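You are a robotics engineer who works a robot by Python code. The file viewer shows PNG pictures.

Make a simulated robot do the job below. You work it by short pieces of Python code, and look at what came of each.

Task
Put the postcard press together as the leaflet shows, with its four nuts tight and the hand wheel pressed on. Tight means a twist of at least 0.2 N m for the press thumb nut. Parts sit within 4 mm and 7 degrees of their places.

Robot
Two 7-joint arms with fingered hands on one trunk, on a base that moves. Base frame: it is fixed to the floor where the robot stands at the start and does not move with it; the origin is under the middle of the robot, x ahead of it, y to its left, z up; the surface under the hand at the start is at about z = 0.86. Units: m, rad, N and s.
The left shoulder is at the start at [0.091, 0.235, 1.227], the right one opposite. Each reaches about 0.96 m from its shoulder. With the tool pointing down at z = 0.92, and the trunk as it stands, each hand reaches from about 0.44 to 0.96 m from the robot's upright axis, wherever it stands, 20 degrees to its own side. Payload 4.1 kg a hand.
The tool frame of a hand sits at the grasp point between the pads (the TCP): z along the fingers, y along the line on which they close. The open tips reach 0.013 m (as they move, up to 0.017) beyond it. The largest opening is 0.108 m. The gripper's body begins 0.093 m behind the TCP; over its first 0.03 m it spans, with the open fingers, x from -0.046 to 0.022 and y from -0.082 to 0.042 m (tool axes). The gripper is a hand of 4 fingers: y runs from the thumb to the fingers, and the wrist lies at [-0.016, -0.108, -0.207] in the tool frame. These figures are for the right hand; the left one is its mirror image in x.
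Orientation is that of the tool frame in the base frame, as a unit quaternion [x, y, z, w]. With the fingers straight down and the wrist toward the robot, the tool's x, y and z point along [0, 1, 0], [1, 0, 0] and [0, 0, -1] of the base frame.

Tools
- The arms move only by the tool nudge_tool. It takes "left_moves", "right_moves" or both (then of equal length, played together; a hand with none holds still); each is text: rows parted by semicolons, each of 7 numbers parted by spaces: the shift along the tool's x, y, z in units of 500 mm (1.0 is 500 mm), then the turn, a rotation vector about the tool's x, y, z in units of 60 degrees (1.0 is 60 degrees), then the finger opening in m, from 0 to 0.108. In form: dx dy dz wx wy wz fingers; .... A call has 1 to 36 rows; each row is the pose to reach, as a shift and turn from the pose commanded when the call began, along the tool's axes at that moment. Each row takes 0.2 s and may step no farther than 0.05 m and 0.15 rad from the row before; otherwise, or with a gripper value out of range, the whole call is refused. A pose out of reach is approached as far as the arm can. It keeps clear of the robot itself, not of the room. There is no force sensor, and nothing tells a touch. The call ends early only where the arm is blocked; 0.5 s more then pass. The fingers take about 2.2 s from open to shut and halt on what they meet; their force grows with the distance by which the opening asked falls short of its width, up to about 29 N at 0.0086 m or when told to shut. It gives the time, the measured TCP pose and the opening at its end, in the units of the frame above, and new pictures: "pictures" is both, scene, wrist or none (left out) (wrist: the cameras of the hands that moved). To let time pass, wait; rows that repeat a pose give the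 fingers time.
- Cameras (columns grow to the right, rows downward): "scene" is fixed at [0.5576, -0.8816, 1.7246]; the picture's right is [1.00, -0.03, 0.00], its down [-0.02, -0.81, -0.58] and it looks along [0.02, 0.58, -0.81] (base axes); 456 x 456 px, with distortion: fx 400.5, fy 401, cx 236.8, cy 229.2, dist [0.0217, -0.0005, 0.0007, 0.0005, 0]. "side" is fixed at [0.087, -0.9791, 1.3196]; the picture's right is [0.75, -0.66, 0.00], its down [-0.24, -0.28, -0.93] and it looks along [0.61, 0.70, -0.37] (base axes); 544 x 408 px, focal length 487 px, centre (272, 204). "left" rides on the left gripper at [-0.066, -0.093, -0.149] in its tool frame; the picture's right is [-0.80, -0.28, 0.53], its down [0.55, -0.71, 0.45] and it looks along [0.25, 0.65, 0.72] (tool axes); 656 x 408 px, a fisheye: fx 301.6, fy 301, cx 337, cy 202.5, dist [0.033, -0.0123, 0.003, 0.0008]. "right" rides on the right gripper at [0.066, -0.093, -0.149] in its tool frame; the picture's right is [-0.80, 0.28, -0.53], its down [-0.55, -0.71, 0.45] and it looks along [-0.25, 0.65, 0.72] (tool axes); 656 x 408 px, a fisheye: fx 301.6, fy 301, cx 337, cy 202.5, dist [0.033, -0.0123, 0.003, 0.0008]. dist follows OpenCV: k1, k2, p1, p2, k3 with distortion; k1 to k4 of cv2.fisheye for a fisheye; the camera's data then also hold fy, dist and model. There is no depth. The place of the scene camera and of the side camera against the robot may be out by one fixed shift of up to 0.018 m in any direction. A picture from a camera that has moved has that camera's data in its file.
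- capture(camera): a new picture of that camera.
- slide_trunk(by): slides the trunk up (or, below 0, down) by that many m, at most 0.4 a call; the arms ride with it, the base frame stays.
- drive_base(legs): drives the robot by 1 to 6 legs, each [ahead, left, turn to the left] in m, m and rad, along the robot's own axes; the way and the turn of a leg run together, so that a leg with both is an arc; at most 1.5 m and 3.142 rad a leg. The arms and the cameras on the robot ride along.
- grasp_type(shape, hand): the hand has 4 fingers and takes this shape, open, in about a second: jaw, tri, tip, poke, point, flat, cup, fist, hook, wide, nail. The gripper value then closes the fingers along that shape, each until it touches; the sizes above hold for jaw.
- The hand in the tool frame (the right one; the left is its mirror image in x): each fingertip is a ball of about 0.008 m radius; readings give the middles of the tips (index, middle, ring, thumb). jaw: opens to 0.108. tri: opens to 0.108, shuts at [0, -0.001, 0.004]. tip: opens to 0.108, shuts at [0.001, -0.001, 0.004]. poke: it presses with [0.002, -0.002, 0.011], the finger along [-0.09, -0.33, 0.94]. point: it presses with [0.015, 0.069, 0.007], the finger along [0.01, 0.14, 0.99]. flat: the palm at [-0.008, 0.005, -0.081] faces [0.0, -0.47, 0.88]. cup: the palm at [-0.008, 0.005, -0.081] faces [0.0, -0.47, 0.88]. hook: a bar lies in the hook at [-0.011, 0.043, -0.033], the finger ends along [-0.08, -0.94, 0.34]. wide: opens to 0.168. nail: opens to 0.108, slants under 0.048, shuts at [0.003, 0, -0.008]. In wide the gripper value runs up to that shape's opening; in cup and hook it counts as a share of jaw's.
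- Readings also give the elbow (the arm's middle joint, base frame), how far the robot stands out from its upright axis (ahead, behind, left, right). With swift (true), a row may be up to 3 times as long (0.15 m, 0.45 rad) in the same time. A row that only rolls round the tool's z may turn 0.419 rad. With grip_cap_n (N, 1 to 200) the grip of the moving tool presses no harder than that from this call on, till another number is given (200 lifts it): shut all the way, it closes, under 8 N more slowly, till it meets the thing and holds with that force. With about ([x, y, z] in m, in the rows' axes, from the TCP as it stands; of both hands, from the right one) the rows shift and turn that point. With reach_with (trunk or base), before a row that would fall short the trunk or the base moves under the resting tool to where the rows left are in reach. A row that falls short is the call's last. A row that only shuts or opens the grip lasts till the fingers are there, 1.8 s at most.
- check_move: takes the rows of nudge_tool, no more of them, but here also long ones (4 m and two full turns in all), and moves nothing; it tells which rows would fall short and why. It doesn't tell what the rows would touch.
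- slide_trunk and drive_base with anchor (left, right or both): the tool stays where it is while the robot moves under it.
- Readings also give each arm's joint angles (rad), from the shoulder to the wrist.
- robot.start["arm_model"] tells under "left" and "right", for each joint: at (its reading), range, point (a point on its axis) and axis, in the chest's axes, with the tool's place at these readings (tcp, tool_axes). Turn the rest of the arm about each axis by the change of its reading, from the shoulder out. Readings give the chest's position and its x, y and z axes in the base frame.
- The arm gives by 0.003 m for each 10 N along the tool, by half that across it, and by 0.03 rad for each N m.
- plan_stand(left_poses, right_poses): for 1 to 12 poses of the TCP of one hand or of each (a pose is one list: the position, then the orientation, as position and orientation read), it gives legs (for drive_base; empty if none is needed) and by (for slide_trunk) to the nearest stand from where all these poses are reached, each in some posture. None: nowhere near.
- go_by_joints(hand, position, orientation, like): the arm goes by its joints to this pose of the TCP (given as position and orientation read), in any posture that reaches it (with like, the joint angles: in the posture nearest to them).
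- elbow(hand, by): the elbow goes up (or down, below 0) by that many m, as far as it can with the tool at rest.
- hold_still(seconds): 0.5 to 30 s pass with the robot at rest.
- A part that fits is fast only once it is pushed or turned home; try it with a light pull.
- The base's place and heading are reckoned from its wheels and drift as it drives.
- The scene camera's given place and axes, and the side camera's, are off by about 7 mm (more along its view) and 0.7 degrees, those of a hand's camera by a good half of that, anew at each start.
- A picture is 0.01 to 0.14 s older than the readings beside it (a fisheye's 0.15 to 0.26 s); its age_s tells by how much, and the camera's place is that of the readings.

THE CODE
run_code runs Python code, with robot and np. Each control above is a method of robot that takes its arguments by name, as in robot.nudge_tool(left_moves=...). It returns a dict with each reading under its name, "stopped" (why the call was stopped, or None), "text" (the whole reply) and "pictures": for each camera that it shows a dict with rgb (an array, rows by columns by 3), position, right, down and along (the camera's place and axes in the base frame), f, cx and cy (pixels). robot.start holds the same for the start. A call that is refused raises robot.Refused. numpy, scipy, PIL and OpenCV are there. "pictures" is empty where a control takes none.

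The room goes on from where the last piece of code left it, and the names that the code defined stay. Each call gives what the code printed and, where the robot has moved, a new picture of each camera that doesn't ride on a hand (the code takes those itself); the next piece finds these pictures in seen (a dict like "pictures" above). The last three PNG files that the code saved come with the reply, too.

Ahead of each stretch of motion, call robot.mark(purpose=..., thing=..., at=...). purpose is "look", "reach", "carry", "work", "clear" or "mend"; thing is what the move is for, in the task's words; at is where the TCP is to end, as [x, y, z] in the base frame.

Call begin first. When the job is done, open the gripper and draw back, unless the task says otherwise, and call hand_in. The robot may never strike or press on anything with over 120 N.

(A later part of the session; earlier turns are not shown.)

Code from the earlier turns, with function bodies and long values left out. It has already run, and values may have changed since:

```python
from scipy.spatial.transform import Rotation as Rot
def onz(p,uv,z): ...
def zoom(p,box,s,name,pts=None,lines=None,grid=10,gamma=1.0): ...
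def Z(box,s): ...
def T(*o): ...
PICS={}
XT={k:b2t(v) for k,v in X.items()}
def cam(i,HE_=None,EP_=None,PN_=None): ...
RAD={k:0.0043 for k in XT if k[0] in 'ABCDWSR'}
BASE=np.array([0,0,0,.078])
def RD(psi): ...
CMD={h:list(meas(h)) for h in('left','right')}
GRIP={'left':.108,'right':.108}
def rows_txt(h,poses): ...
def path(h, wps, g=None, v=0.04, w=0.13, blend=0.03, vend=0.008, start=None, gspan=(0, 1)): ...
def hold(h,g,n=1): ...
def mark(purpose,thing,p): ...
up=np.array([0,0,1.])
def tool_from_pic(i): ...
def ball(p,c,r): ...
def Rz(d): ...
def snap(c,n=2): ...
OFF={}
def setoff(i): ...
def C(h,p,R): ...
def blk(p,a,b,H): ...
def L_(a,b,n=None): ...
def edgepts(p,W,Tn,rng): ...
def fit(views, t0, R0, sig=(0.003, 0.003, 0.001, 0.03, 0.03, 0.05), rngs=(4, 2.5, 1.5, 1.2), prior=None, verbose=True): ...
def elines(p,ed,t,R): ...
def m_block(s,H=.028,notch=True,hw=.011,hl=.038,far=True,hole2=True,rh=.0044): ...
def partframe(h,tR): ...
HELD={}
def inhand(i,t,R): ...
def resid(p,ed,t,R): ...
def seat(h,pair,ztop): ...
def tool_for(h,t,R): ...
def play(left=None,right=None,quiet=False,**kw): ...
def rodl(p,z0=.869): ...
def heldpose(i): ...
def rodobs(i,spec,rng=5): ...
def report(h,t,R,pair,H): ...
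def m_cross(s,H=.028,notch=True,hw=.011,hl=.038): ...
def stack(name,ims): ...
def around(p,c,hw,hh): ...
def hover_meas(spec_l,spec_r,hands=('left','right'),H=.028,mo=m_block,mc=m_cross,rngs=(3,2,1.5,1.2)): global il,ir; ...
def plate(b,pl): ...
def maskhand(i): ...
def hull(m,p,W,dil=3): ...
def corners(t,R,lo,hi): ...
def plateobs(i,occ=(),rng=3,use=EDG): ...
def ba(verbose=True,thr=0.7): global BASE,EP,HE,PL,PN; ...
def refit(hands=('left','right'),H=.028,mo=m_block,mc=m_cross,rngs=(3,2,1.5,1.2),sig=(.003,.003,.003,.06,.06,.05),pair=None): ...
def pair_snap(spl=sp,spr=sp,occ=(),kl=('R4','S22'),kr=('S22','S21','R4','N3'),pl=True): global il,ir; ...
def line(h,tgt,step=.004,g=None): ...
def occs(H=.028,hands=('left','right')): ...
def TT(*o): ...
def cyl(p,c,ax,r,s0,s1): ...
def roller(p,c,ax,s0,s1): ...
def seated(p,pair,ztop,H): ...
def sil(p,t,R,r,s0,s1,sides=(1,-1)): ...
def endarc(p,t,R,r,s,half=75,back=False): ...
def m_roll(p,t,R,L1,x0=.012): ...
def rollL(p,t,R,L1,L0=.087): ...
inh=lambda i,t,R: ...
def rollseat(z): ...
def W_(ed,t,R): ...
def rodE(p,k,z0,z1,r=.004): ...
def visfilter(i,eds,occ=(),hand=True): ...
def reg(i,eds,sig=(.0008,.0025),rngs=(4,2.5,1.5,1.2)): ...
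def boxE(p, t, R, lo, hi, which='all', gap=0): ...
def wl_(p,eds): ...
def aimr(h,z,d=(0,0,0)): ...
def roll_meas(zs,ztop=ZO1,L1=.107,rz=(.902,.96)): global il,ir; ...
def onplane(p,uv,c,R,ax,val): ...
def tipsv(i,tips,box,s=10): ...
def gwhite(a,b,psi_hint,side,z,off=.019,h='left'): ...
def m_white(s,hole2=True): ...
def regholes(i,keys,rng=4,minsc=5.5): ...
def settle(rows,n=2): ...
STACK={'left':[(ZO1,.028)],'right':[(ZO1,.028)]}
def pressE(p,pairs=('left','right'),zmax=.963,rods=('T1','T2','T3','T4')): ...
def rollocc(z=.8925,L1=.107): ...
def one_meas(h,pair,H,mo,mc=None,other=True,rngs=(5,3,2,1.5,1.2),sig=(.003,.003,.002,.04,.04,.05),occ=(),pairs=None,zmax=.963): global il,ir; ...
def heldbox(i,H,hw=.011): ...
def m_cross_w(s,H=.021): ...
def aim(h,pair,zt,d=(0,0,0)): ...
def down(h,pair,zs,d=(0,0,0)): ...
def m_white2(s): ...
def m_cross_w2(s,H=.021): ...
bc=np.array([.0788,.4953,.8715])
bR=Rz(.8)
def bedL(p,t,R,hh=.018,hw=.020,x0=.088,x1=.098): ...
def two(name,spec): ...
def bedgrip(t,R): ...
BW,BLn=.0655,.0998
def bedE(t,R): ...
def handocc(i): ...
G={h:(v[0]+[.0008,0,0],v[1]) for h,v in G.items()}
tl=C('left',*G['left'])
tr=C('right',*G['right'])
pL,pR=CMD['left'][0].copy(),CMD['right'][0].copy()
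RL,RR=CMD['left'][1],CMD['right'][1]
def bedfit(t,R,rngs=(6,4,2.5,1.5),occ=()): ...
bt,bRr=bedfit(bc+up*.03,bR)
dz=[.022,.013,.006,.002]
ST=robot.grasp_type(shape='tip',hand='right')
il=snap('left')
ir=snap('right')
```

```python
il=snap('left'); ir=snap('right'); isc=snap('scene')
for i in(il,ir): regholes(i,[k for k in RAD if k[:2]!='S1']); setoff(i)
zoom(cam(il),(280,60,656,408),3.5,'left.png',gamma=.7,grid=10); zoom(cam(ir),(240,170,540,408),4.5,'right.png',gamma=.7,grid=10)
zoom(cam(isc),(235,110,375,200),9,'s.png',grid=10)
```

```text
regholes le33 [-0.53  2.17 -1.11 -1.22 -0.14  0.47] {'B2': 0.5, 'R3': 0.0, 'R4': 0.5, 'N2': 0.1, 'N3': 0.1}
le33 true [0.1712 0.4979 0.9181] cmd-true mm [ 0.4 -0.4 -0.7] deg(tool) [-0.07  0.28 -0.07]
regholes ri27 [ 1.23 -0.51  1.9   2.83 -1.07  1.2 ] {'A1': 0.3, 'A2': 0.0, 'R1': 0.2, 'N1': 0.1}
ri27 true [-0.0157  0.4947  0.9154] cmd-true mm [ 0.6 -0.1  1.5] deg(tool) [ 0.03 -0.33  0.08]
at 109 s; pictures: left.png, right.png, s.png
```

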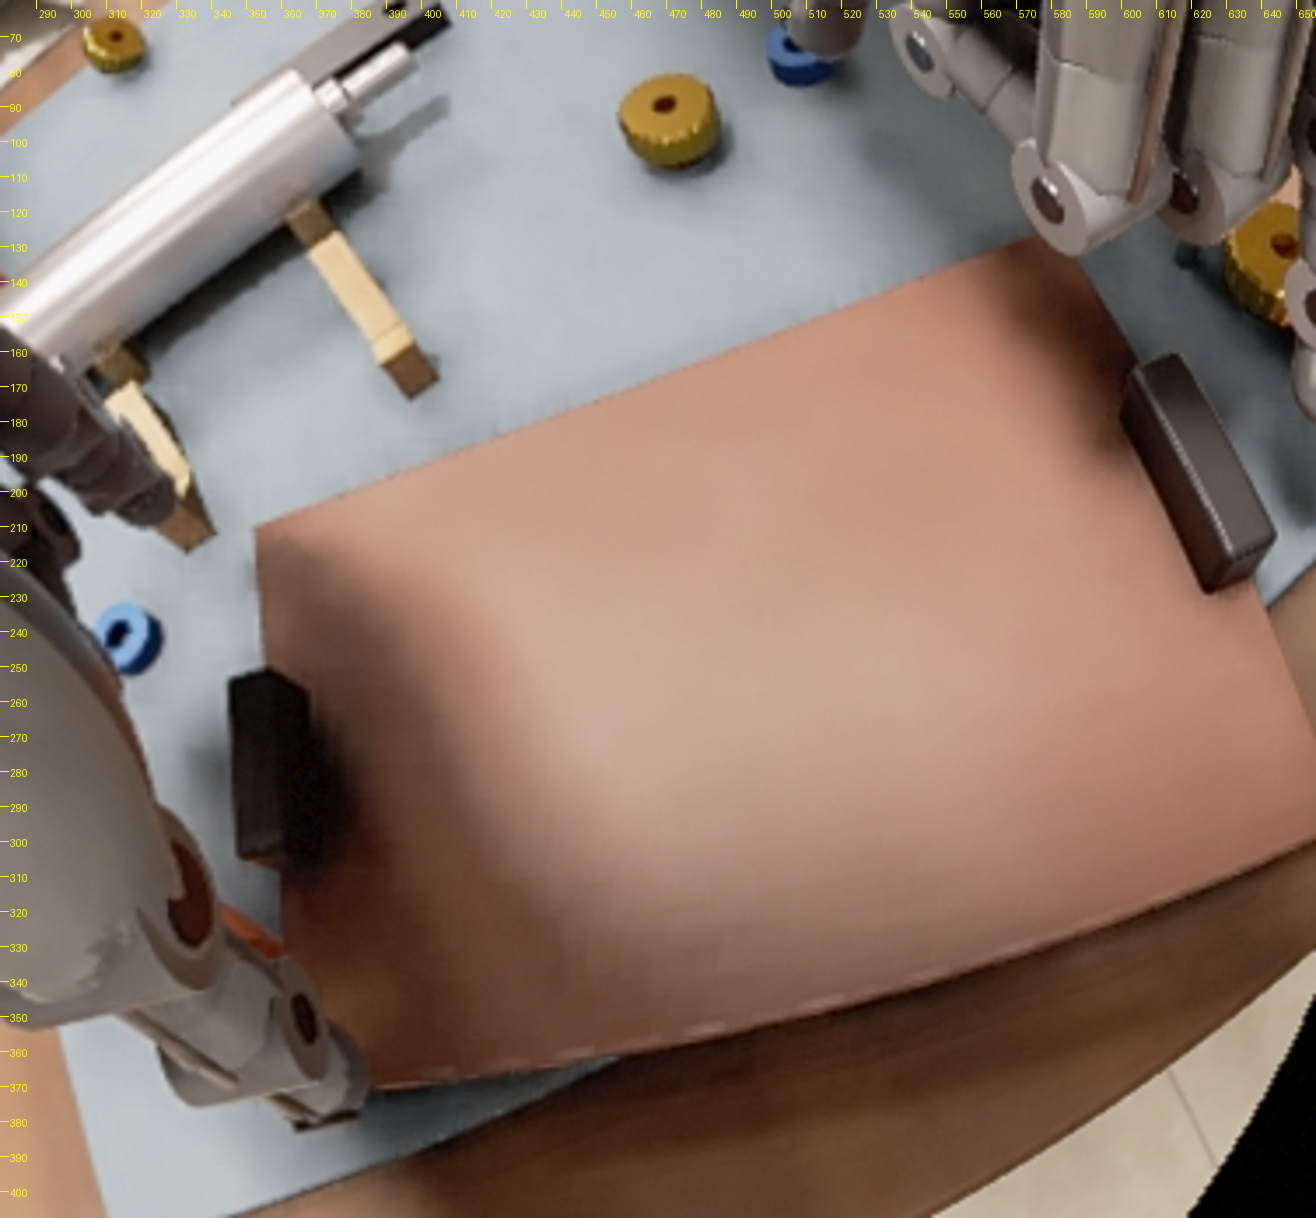

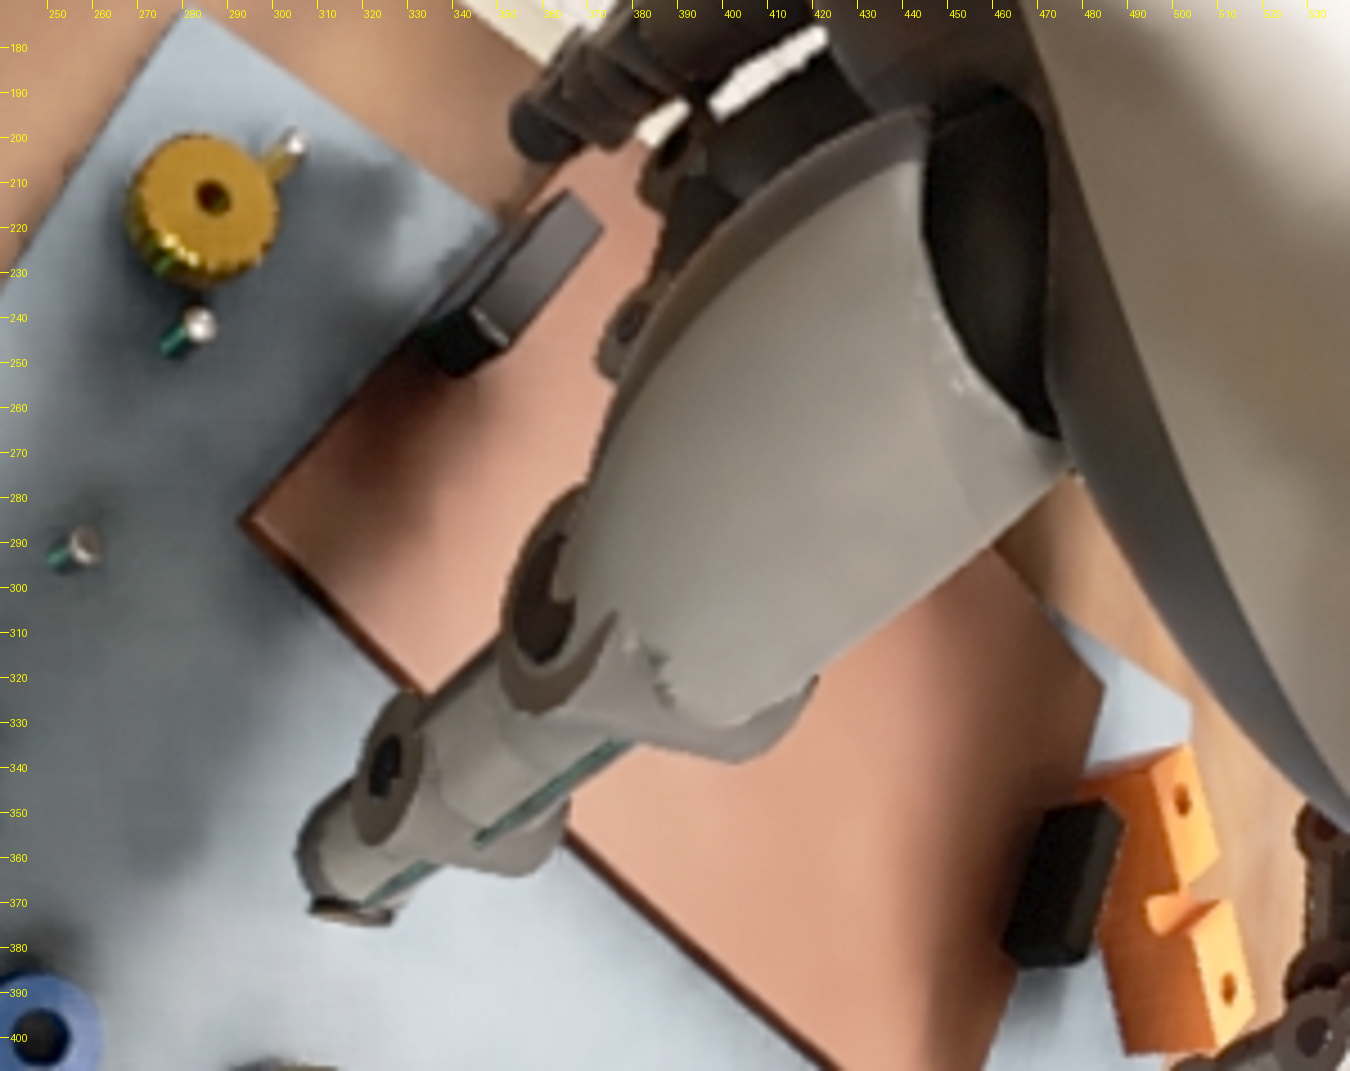

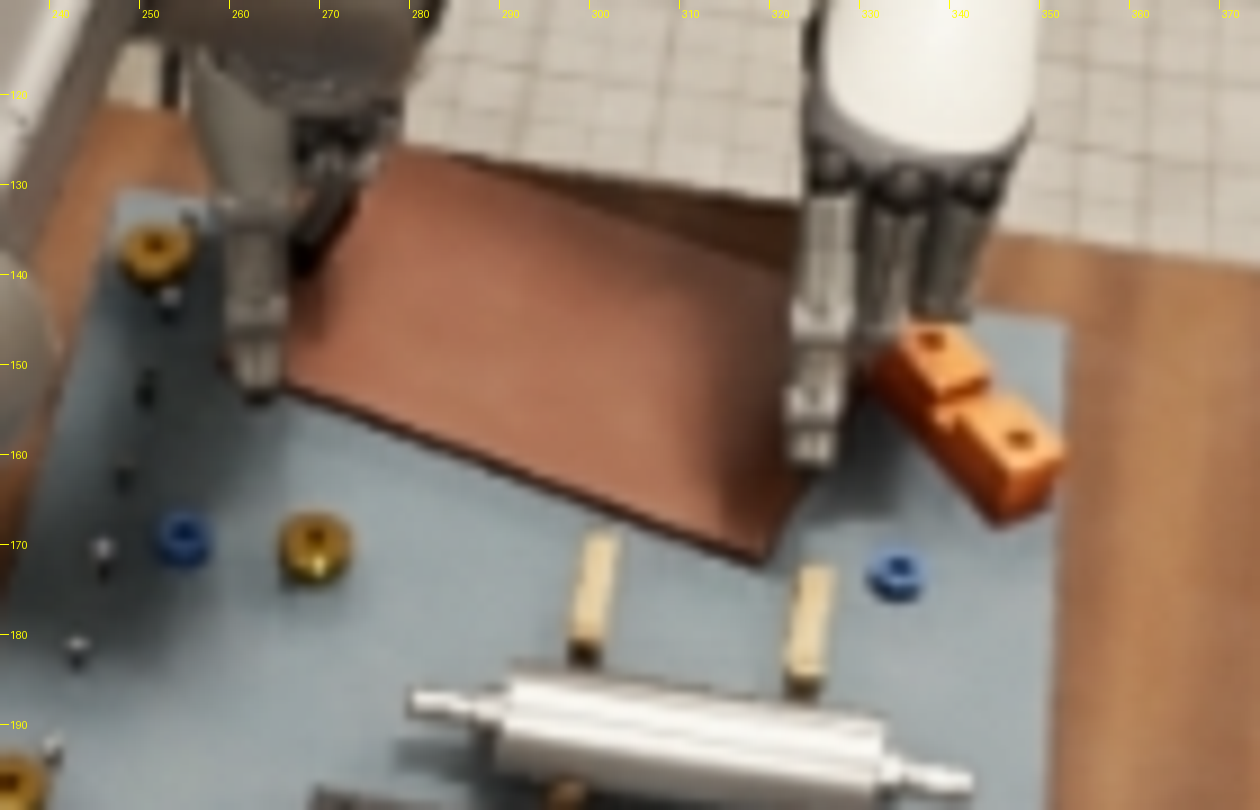

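```python
a=onz(cam(il),Z((280,60),3.5)(255,527),.8715)[0]; b=onz(cam(ir),Z((240,170),4.5)(250,517),.8715)[0]; print(a,b,np.linalg.norm(a-b))
yw=np.degrees(np.arctan2(*(a-b)[1::-1])); R0=Rz(yw); t0=(a+b)/2+R0@[0,BW,0]; print(t0,yw)
def bedfit(t,R,rngs=(6,4,2.5,1.5),occ=(),sig=(.003,.003,.003,.04,.04,.04),keep=True):
    V=[]
    for i,j in((il,ir),(ir,il)):
        eds=visfilter(i,bedE(t,R),[handocc(j),*occ]); V.append((cam(i),[((W-t)@R,Tn@R) for W,Tn in eds]))
    t,R=fit(V,t,R,sig=sig,rngs=rngs); print([resid(p,ed,t,R) for p,ed in V])
    if keep:
        for i in(il,ir): inh(i,t,R)
    return t,R
bc,bR=bedfit(t0,R0,(4,2.5,1.5),sig=(.003,.003,.0005,.002,.002,.04),keep=False); print(np.degrees(np.arctan2(bR[1,0],bR[0,0])))
def bedgrip(t,R,z=.0175,dx=(0,0)):
    yaw=np.degrees(np.arctan2(R[1,0],R[0,0]))
    return {'left':(t+R@[.094+dx[0],0,z],RD(yaw-90)),'right':(t+R@[-.094+dx[1],0,z],RD(yaw+90))}
G=bedgrip(bc,bR); mark('mend','bed',G['right'][0])
tl=C('left',G['left'][0]+up*.026,G['left'][1]); tr=C('right',G['right'][0]+up*.026,G['right'][1])
pl=path('left',[tl],g=.048,v=.012,w=.05); pr_=path('right',[tr],g=.048,v=.012,w=.05)
play(left=settle(pl,4),right=settle(pr_,4)); print(ST['left_fingertips'],ST['right_fingertips'])
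il=snap('left'); ir=snap('right')
for i in(il,ir): regholes(i,[k for k in RAD if k[:2]!='S1']); setoff(i)
def ovb(i,b):
    p=cam(i); tp,tR=tool_from_pic(i)
    return zoom(p,b,4.2,None,lines=bedL(p,bc,bR,.0195,.018,.089,.099)+[ball(p,tp+tR@PICS[i]['tips'][j],.008) for j in(0,3)],gamma=.55,grid=20)
stack('a.png',[ovb(il,(280,180,470,390)),ovb(ir,(220,180,410,390))])
```

```text
[0.1657 0.4271 0.8715] [-0.0251  0.4852  0.8715] 0.19944096502018052
[0.0894 0.5188 0.8715] -16.9448076161528
fit t [0.0898 0.5194 0.873 ] d mm [0.3 0.6 1.5] rot deg [-0.06  0.12 -0.22] med 0.36 n 160 sd [0.12 0.1  0.14 0.1  0.09 0.08]
[[1.4, -0.2, -0.1], [0.2, -1.3, -0.7, 0.0]]
-17.16552738859405
left p [0.183  0.4904 0.9147] psi -107.1 zax [-0.0021 -0.0039 -1.    ] err mm [ 3.  -0.9 -0.9] deg [-0.08  0.37  0.02] w 0.0459 q [ 1.24  0.61 -1.23  0.59  2.15 -1.47 -1.77] stop None
right p [0.0015 0.5464 0.9198] psi 73.0 zax [ 0.0041  0.0019 -1.    ] err mm [ 0.9 -0.6  1.6] deg [0.23 0.07 0.27] w 0.0485 q [ 1.35 -0.05 -1.49  1.23  1.06 -0.74  0.42] stop None
[[0.0, 0.0305, 0.0036], [0.0107, -0.0043, -0.0507], [0.0272, -0.0081, -0.0604], [0.0023, -0.0328, 0.0033]] [[0.0004, 0.0316, 0.0047], [-0.0099, -0.0037, -0.0509], [-0.0268, -0.0078, -0.0594], [-0.0033, -0.0322, 0.0031]]
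regholes le34 [ 0.45  0.72 -0.17  0.29  1.02  1.  ] {'R1': 0.0, 'R4': 0.1, 'S21': 0.2, 'S22': 0.1, 'N2': 0.2}
le34 true [0.1825 0.4915 0.9145] cmd-true mm [-2.5 -0.3  1.2] deg(tool) [ 0.16  0.51 -0.12]
regholes ri28 [ 1.31 -0.59  1.24  2.    1.27  0.32] {'A2': 0.1, 'N1': 0.1}
ri28 true [0.0003 0.5476 0.9169] cmd-true mm [ 0.3 -0.6  1.3] deg(tool) [ 0.25 -0.22  0.17]
at 112 s; pictures: scene, side, a.png
```

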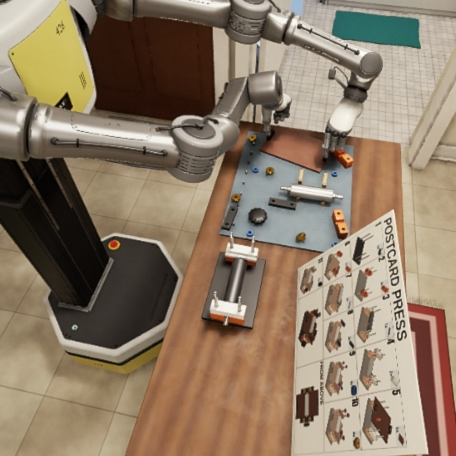

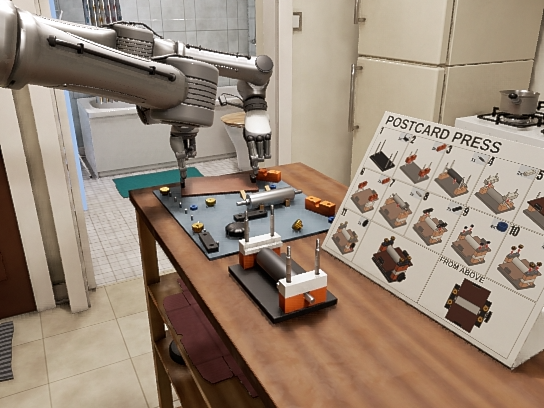

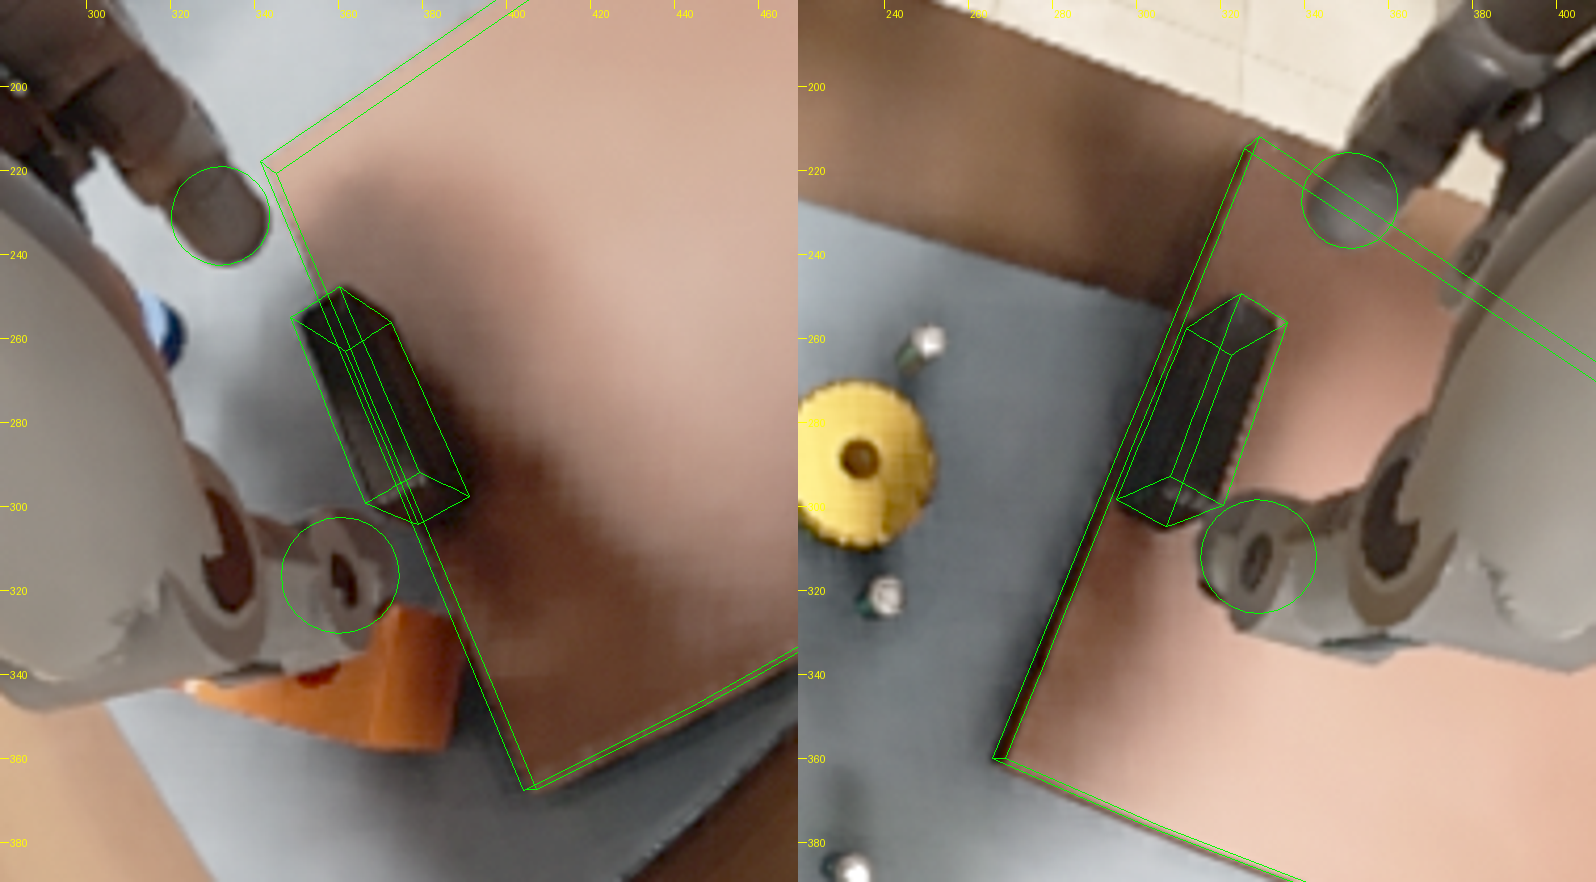

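```python
G=bedgrip(bc,bR,.0165,(-.0015,-.001)); G['left']=(G['left'][0]+G['left'][1][:,1]*.0005,G['left'][1])
tl=C('left',*G['left']); tr=C('right',*G['right'])
play(left=path('left',[(tl[0]+up*.02,tl[1]),tl],v=.008,blend=.003,g=.041,gspan=(0,.3)),right=path('right',[(tr[0]+up*.02,tr[1]),tr],v=.008,blend=.003,g=.044,gspan=(0,.3)))
play(left=hold('left',0,4),right=hold('right',0,4),grip_cap_n=20); print(ST['left_fingertips'],ST['right_fingertips'])
il=snap('left'); ir=snap('right')
for i in(il,ir): regholes(i,[k for k in RAD if k[:2]!='S1']); setoff(i)
bt,bRr=bedfit(bc,bR,(4,2.5,1.5),sig=(.003,.003,.0007,.005,.005,.04)); print(HELD['left'][0],HELD['right'][0])
bc0,bR0=bc,bR; bc,bR=bt,bRr
stack('a.png',[ovb(il,(280,180,470,390)),ovb(ir,(220,180,410,390))])
```

```text
left p [0.1789 0.4904 0.8906] psi -107.2 zax [ 0.0039 -0.0021 -1.    ] err mm [ 3.5 -1.   0.1] deg [-0.12  0.31 -0.14] w 0.0422 q [ 1.21  0.58 -1.22  0.54  2.13 -1.45 -1.81] stop None
right p [-0.0005  0.5465  0.8907] psi 72.4 zax [-0.0001 -0.002  -1.    ] err mm [ 0.2 -0.4 -0.3] deg [ 0.19  0.14 -0.22] w 0.0448 q [ 1.36 -0.08 -1.6   1.18  1.08 -0.64  0.47] stop None
left p [0.1792 0.4905 0.8904] psi -107.1 zax [ 0.0019 -0.0041 -1.    ] err mm [ 3.7 -0.9 -0.1] deg [-0.23  0.43 -0.03] w 0.0348 q [ 1.21  0.58 -1.22  0.54  2.13 -1.45 -1.81] stop None
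right p [-0.      0.5464  0.8904] psi 72.4 zax [-0.0001 -0.002  -1.    ] err mm [ 0.6 -0.5 -0.6] deg [ 0.19  0.14 -0.22] w 0.0363 q [ 1.36 -0.08 -1.6   1.18  1.08 -0.64  0.47] stop None
[[-0.0014, 0.0249, 0.0042], [0.0087, -0.0032, -0.063], [0.0271, -0.0038, -0.071], [0.0015, -0.0252, 0.0025]] [[0.0011, 0.0234, 0.0039], [-0.0093, -0.0022, -0.0631], [-0.0271, -0.0049, -0.0691], [-0.002, -0.0262, 0.0027]]
regholes le35 [ 0.41  1.33 -0.31  1.19  0.7   2.86] {'R1': 0.2, 'R4': 0.2, 'S21': 0.1, 'S22': 0.2, 'N2': 0.2, 'N3': 0.1}
le35 true [0.178  0.492  0.8884] cmd-true mm [-2.5 -0.6  2. ] deg(tool) [ 0.35  0.41 -0.07]
regholes ri29 [-0.43 -1.31  0.15  1.71 -0.57  0.66] {'N1': 0.1}
ri29 true [-0.0009  0.5472  0.8907] cmd-true mm [ 0.3 -0.3  0.2] deg(tool) [ 0.19 -0.15 -0.21]
fit t [0.0893 0.52   0.8726] d mm [-0.4  0.6 -0.4] rot deg [-0.66 -0.22  0.18] med 0.3 n 177 sd [0.08 0.07 0.13 0.09 0.1  0.05]
[[0.4, -0.1, 0.3, 0.0], [0.75, -0.3, 0.2]]
[-0.093  -0.0007  0.0157] [-0.0942  0.0013  0.0182]
at 115 s; pictures: scene, side, a.png
```

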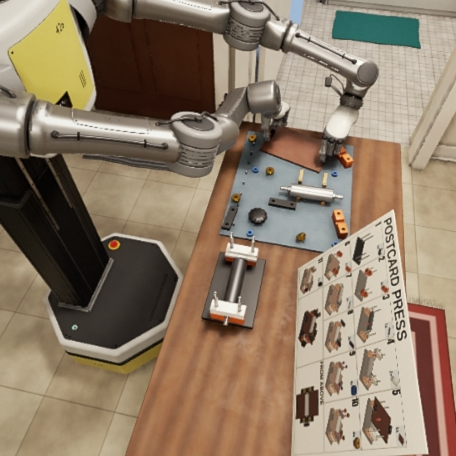

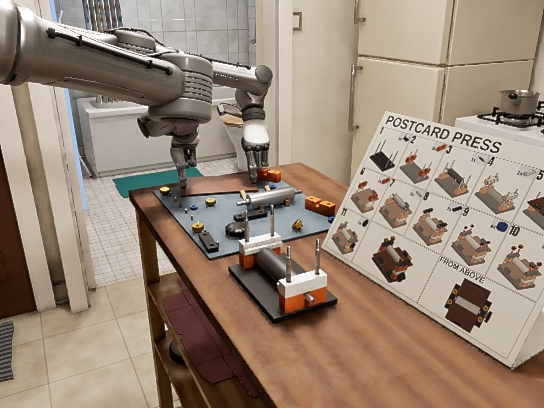

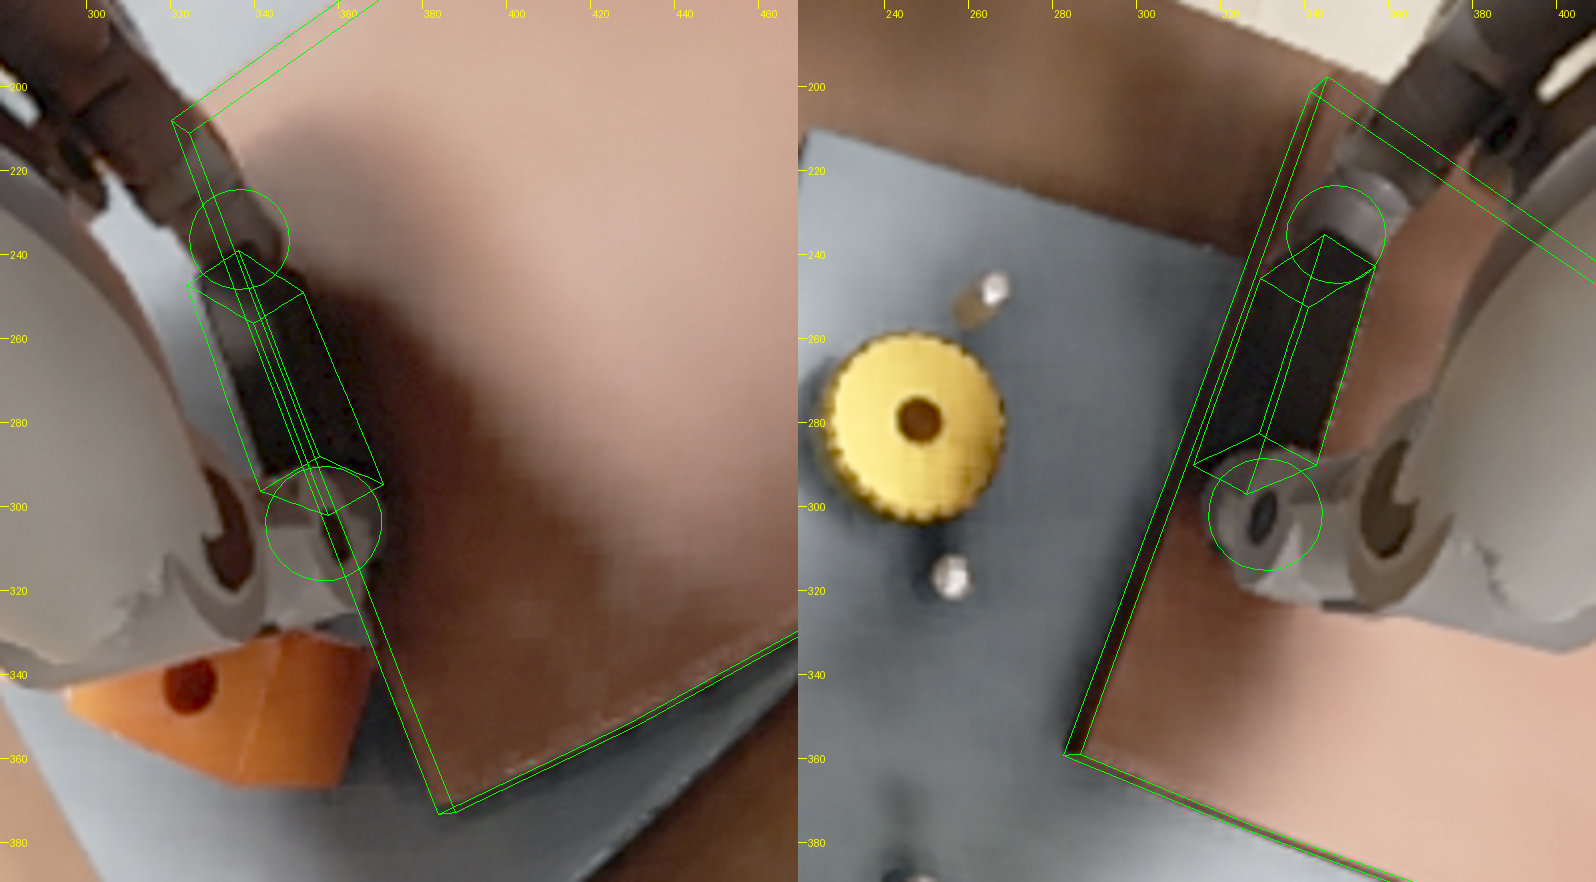

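```python
OFF0={h:OFF[h][0].copy() for h in OFF}; OFF1={'left':np.array([.0015,.0007,.0005]),'right':np.array([.0006,.0018,.0003])}
def bedrows(wps,start,blendoff=False,**kw):
    pp=path('left',wps,start=start,**kw); out={'left':[],'right':[]}
    for t,R,g in pp:
        f=np.clip((.52-t[1])/.52,0,1)
        for h in out:
            if blendoff: OFF[h]=(OFF0[h]*(1-f)+OFF1[h]*f,OFF[h][1])
            out[h].append((*C(h,*tool_for(h,t,R)),0))
    return out
def bedseat(z): return np.array([BASE[0],BASE[1],z]),Rz(np.degrees(BASE[2]))
mark('carry','bed',[-.098,.003,.934])
rows=bedrows([(bt+up*.035,bRr)],(bt,bRr),v=.012); play(left=rows['left'],right=rows['right'],quiet=True); print(ST['left_fingertips'],ST['right_fingertips'],ST['left_width'],ST['right_width'])
ok=all(ST[h+'_width']>.031 for h in OFF)
if ok:
    rows=bedrows([(np.array([.07,.46,.965]),Rz(-10)),(np.array([.03,.27,1.012]),Rz(-1)),bedseat(1.012),bedseat(1.0)],(bt+up*.035,bRr),True,v=.03,w=.06,blend=.03)
    r=robot.check_move(left_moves=rows_txt('left',rows['left']),right_moves=rows_txt('right',rows['right'])); print(len(rows['left']),r['text'][:200])
    if r['text'].startswith('every row'):
        play(left=settle(rows['left']),right=settle(rows['right'])); print(ST['left_fingertips'],ST['right_fingertips'])
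il=snap('left'); ir=snap('right')
t,R=heldpose(il)
for i in(il,ir): zoom(cam(i),(130,20,640,408),2.7,PICS[i]['cam']+'.png',lines=bedL(cam(i),t,R,.0195,.018,.089,.099)+rodl(cam(i),.92),gamma=.7,grid=20)
```

```text
[[-0.0014, 0.0249, 0.0042], [0.0087, -0.0032, -0.063], [0.0271, -0.0038, -0.071], [0.0015, -0.0252, 0.0025]] [[0.0011, 0.0234, 0.0039], [-0.0086, -0.0022, -0.0631], [-0.0273, -0.005, -0.0712], [-0.002, -0.0262, 0.0027]] 0.0344 0.0363
21 every row is in reach
left fingertips at the last pose, as now bent (base frame): [[0.67, -0.479, 1.013], [0.686, -0.455, 1.08], [0.704, -0.458, 1.088], [0.685, -0.431, 1.014]]
right fingertips at the
left p [ 0.0892 -0.0001  1.0172] psi -90.8 zax [ 0.0022  0.0163 -0.9999] err mm [-1.7 -0.8  1.4] deg [ 0.12  0.09 -0.17] w 0.0344 q [ 1.58  0.21 -1.52  1.2   1.9  -0.74 -0.44] stop None
right p [-0.0984  0.0041  1.0183] psi 88.8 zax [-0.0048  0.0075 -1.    ] err mm [-1.2 -0.1 -0.6] deg [ 0.02  0.19 -0.23] w 0.0355 q [ 1.31  1.43 -1.59  2.36  1.78 -0.59 -0.57] stop None
[[-0.0014, 0.0249, 0.0042], [0.0087, -0.0032, -0.063], [0.0271, -0.0038, -0.071], [0.0015, -0.0252, 0.0025]] [[0.0011, 0.0234, 0.0039], [-0.0086, -0.0022, -0.0631], [-0.0273, -0.005, -0.0712], [-0.002, -0.0262, 0.0027]]
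at 122 s; pictures: scene, side, left.png, right.png
```

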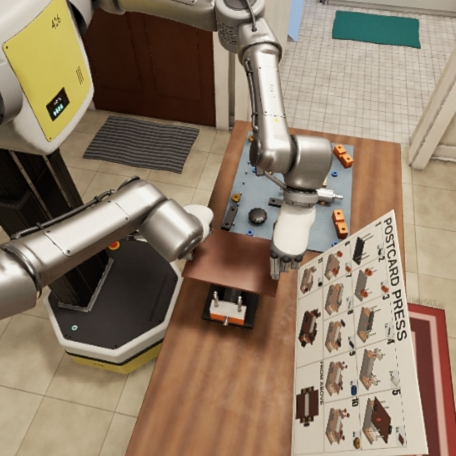

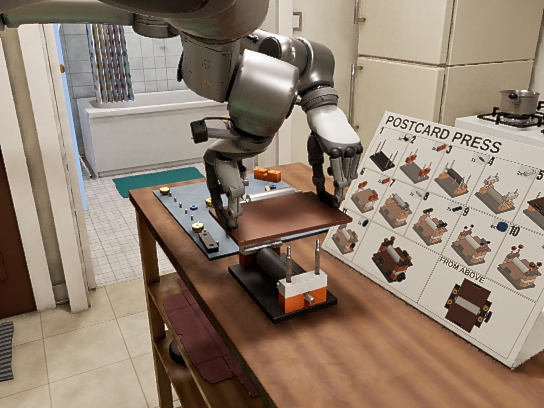

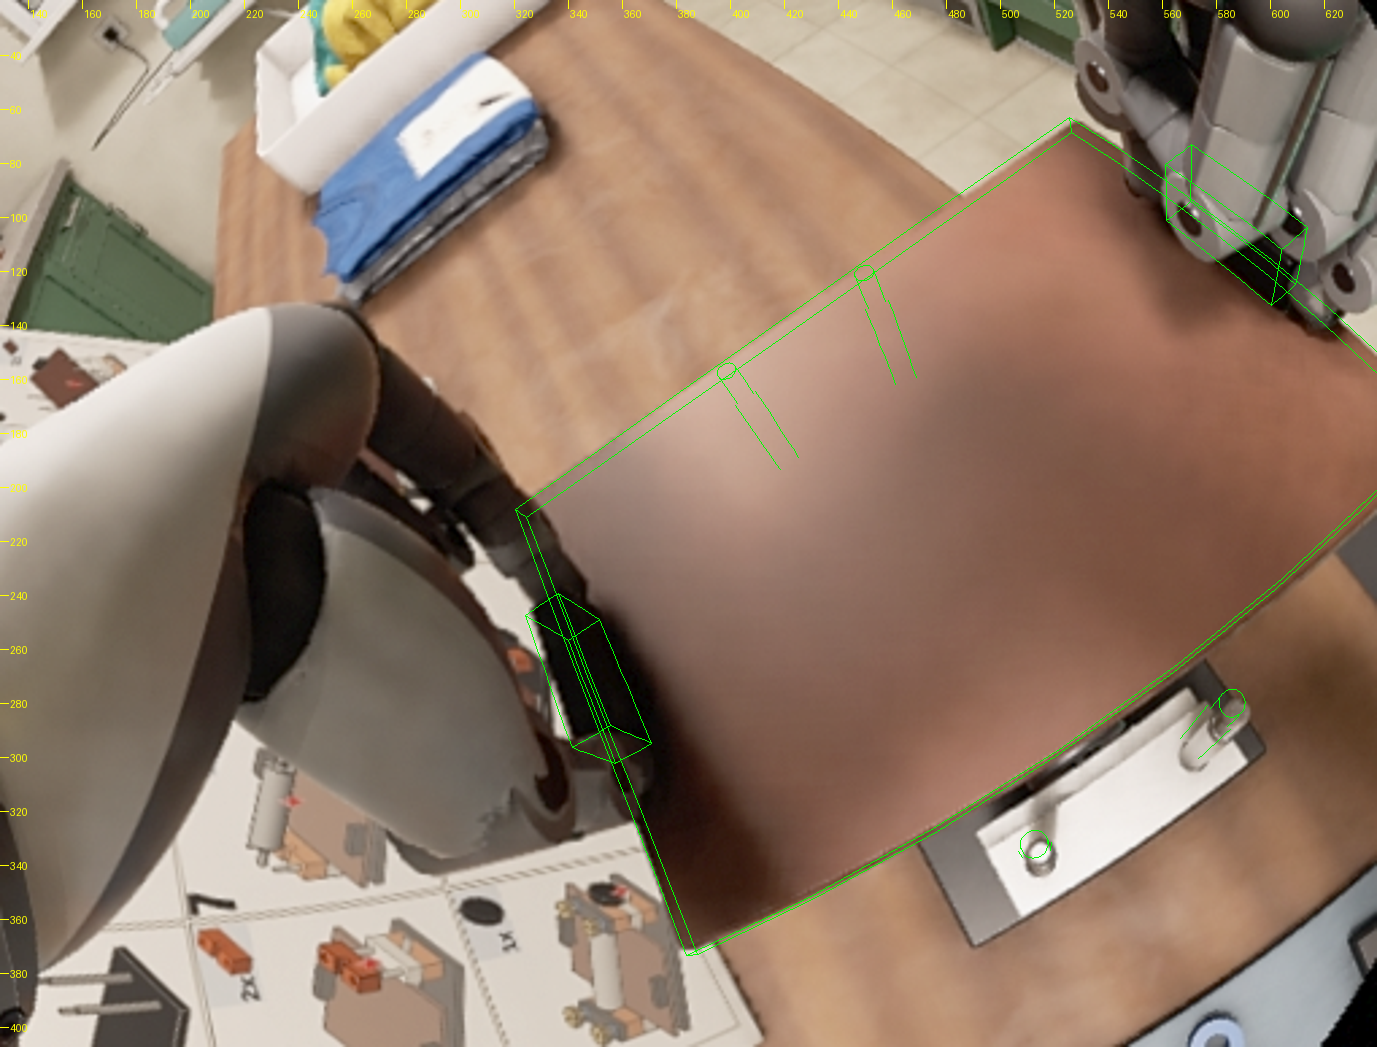

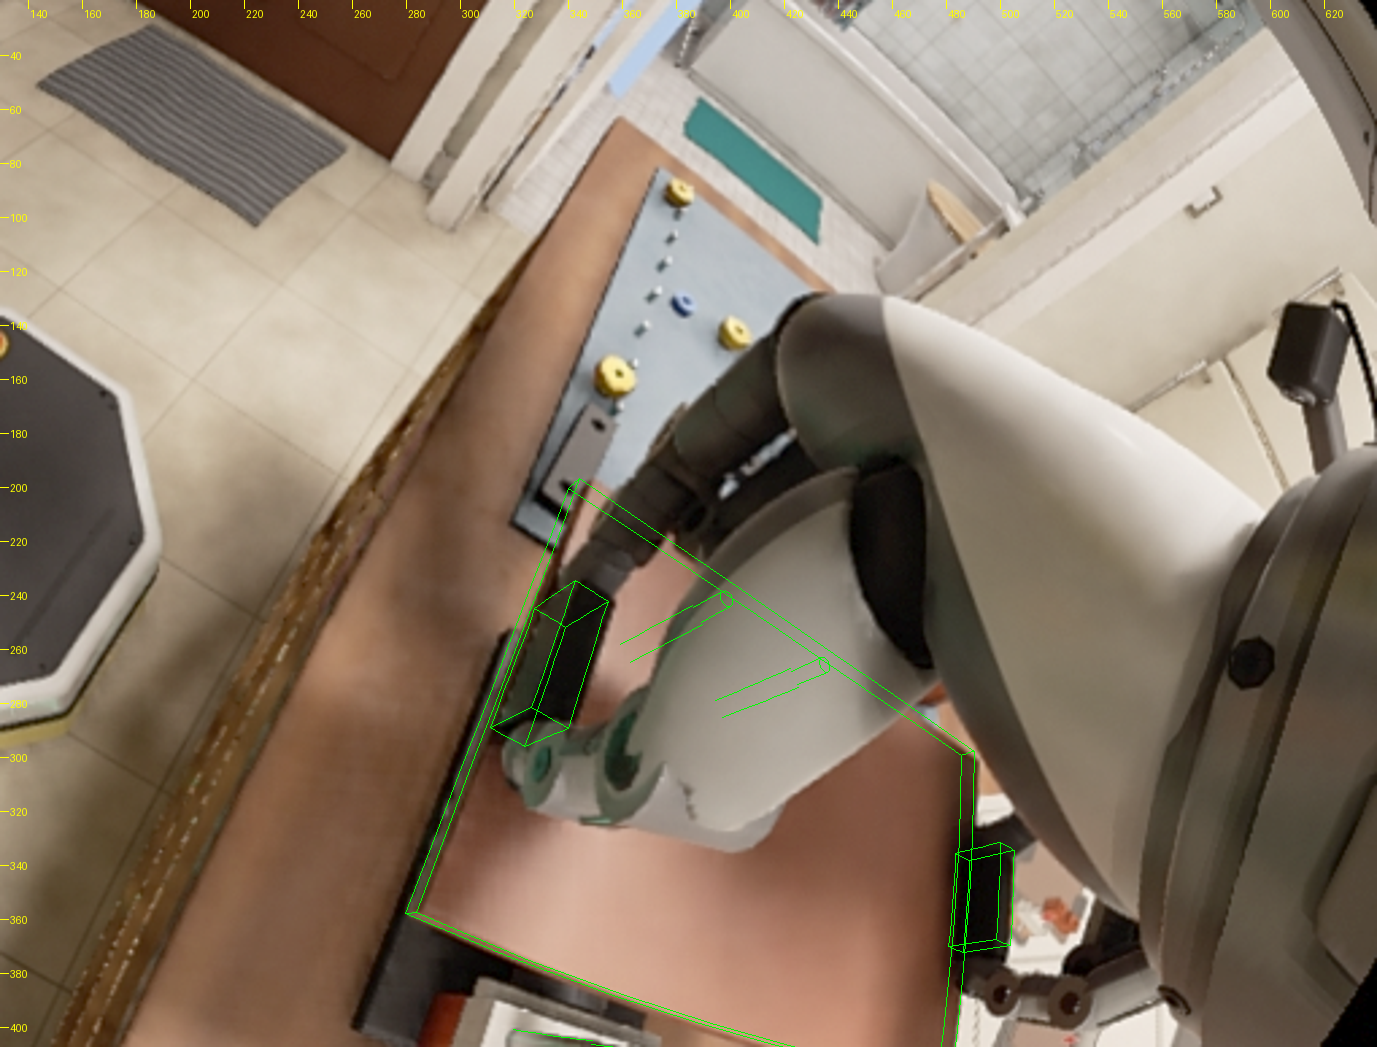

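```python
rows=bedrows([bedseat(.931)],bedseat(1.0),v=.02); play(left=settle(rows['left']),right=settle(rows['right']))
def bed_meas(z):
    global il,ir,bt,bRr
    il=snap('left'); ir=snap('right'); t,R=heldpose(il); bo=corners(t,R,[-.1,-.0655,-.007],[.1,.0655,0])
    for i,j in((il,ir),(ir,il)):
        p=cam(i); eds=[]
        near='left' if i==il else 'right'
        zt,H=STACK[near][-1]; eds+=boxE(p,*seat('x',near,zt),[-.038,-.011,-H],[.038,.011,0],'top')
        eds=visfilter(i,eds,[bo,handocc(j)])
        rods=[k for k in('T1','T2','T3','T4') if np.hypot(*(XT[k]-p['position'])[:2])>.04]
        for k in rods: eds+=visfilter(i,rodE(p,k,max(z+.008,.926),.963),[handocc(j)])
        reg(i,eds); setoff(i); PICS[i]['eds']=eds
    t,R=heldpose(il); bt,bRr=bedfit(t,R,(4,2.5,1.5),sig=(.003,.003,.002,.02,.02,.04))
    ts,Rs=bedseat(z); print('bed err mm',(Rs.T@(bt-ts)*1000).round(1),np.degrees(Rot.from_matrix(Rs.T@bRr).as_rotvec()).round(2))
    for i in(il,ir): zoom(cam(i),(230,20,640,408),3,PICS[i]['cam']+'.png',lines=wl_(cam(i),bedE(bt,bRr)+PICS[i]['eds']),gamma=.7,grid=20)
bed_meas(.931)
```

```text
left p [ 0.0892 -0.0013  0.9476] psi -90.9 zax [ 0.0023  0.0163 -0.9999] err mm [-1.6 -2.   0.8] deg [ 0.12  0.09 -0.29] w 0.0344 q [ 1.48  0.14 -1.54  1.09  1.87 -0.7  -0.51] stop None
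right p [-0.0973  0.0045  0.9503] psi 88.8 zax [-0.005   0.0095 -0.9999] err mm [-0.   0.3  0.4] deg [ 0.14  0.2  -0.23] w 0.0344 q [ 1.19  1.34 -1.65  2.29  1.61 -0.51 -0.56] stop None
reg le37 [ 2.11  0.65  0.79  2.98 -0.68 -1.57] [-0.2, 0.2, 0.1, -0.05, 0.4, 0.2, -0.05, 0.0, -0.3, 1.6]
le37 true [ 0.0879 -0.001   0.9459] cmd-true mm [2.9 1.7 0.9] deg(tool) [ 0.13  0.21 -0.24]
reg ri31 [-0.49 -0.71  0.56  2.19 -1.07  0.14] [0.0, 0.1]
ri31 true [-0.0988  0.0034  0.9494] cmd-true mm [1.6 0.8 0.6] deg(tool) [ 0.27 -0.36 -0.35]
fit t [-0.0049  0.0015  0.9302] d mm [ 0.1  0.2 -0.1] rot deg [ 0.14  0.17 -0.41] med 0.37 n 188 sd [0.08 0.06 0.12 0.1  0.11 0.07]
[[0.3, 0.0, 0.1, 0.0], [0.0, -0.85, 0.2]]
bed err mm [-1.2 -0.5 -0.8] [ 0.35 -0.03 -0.59]
at 124 s; pictures: scene, side, left.png, right.png
```

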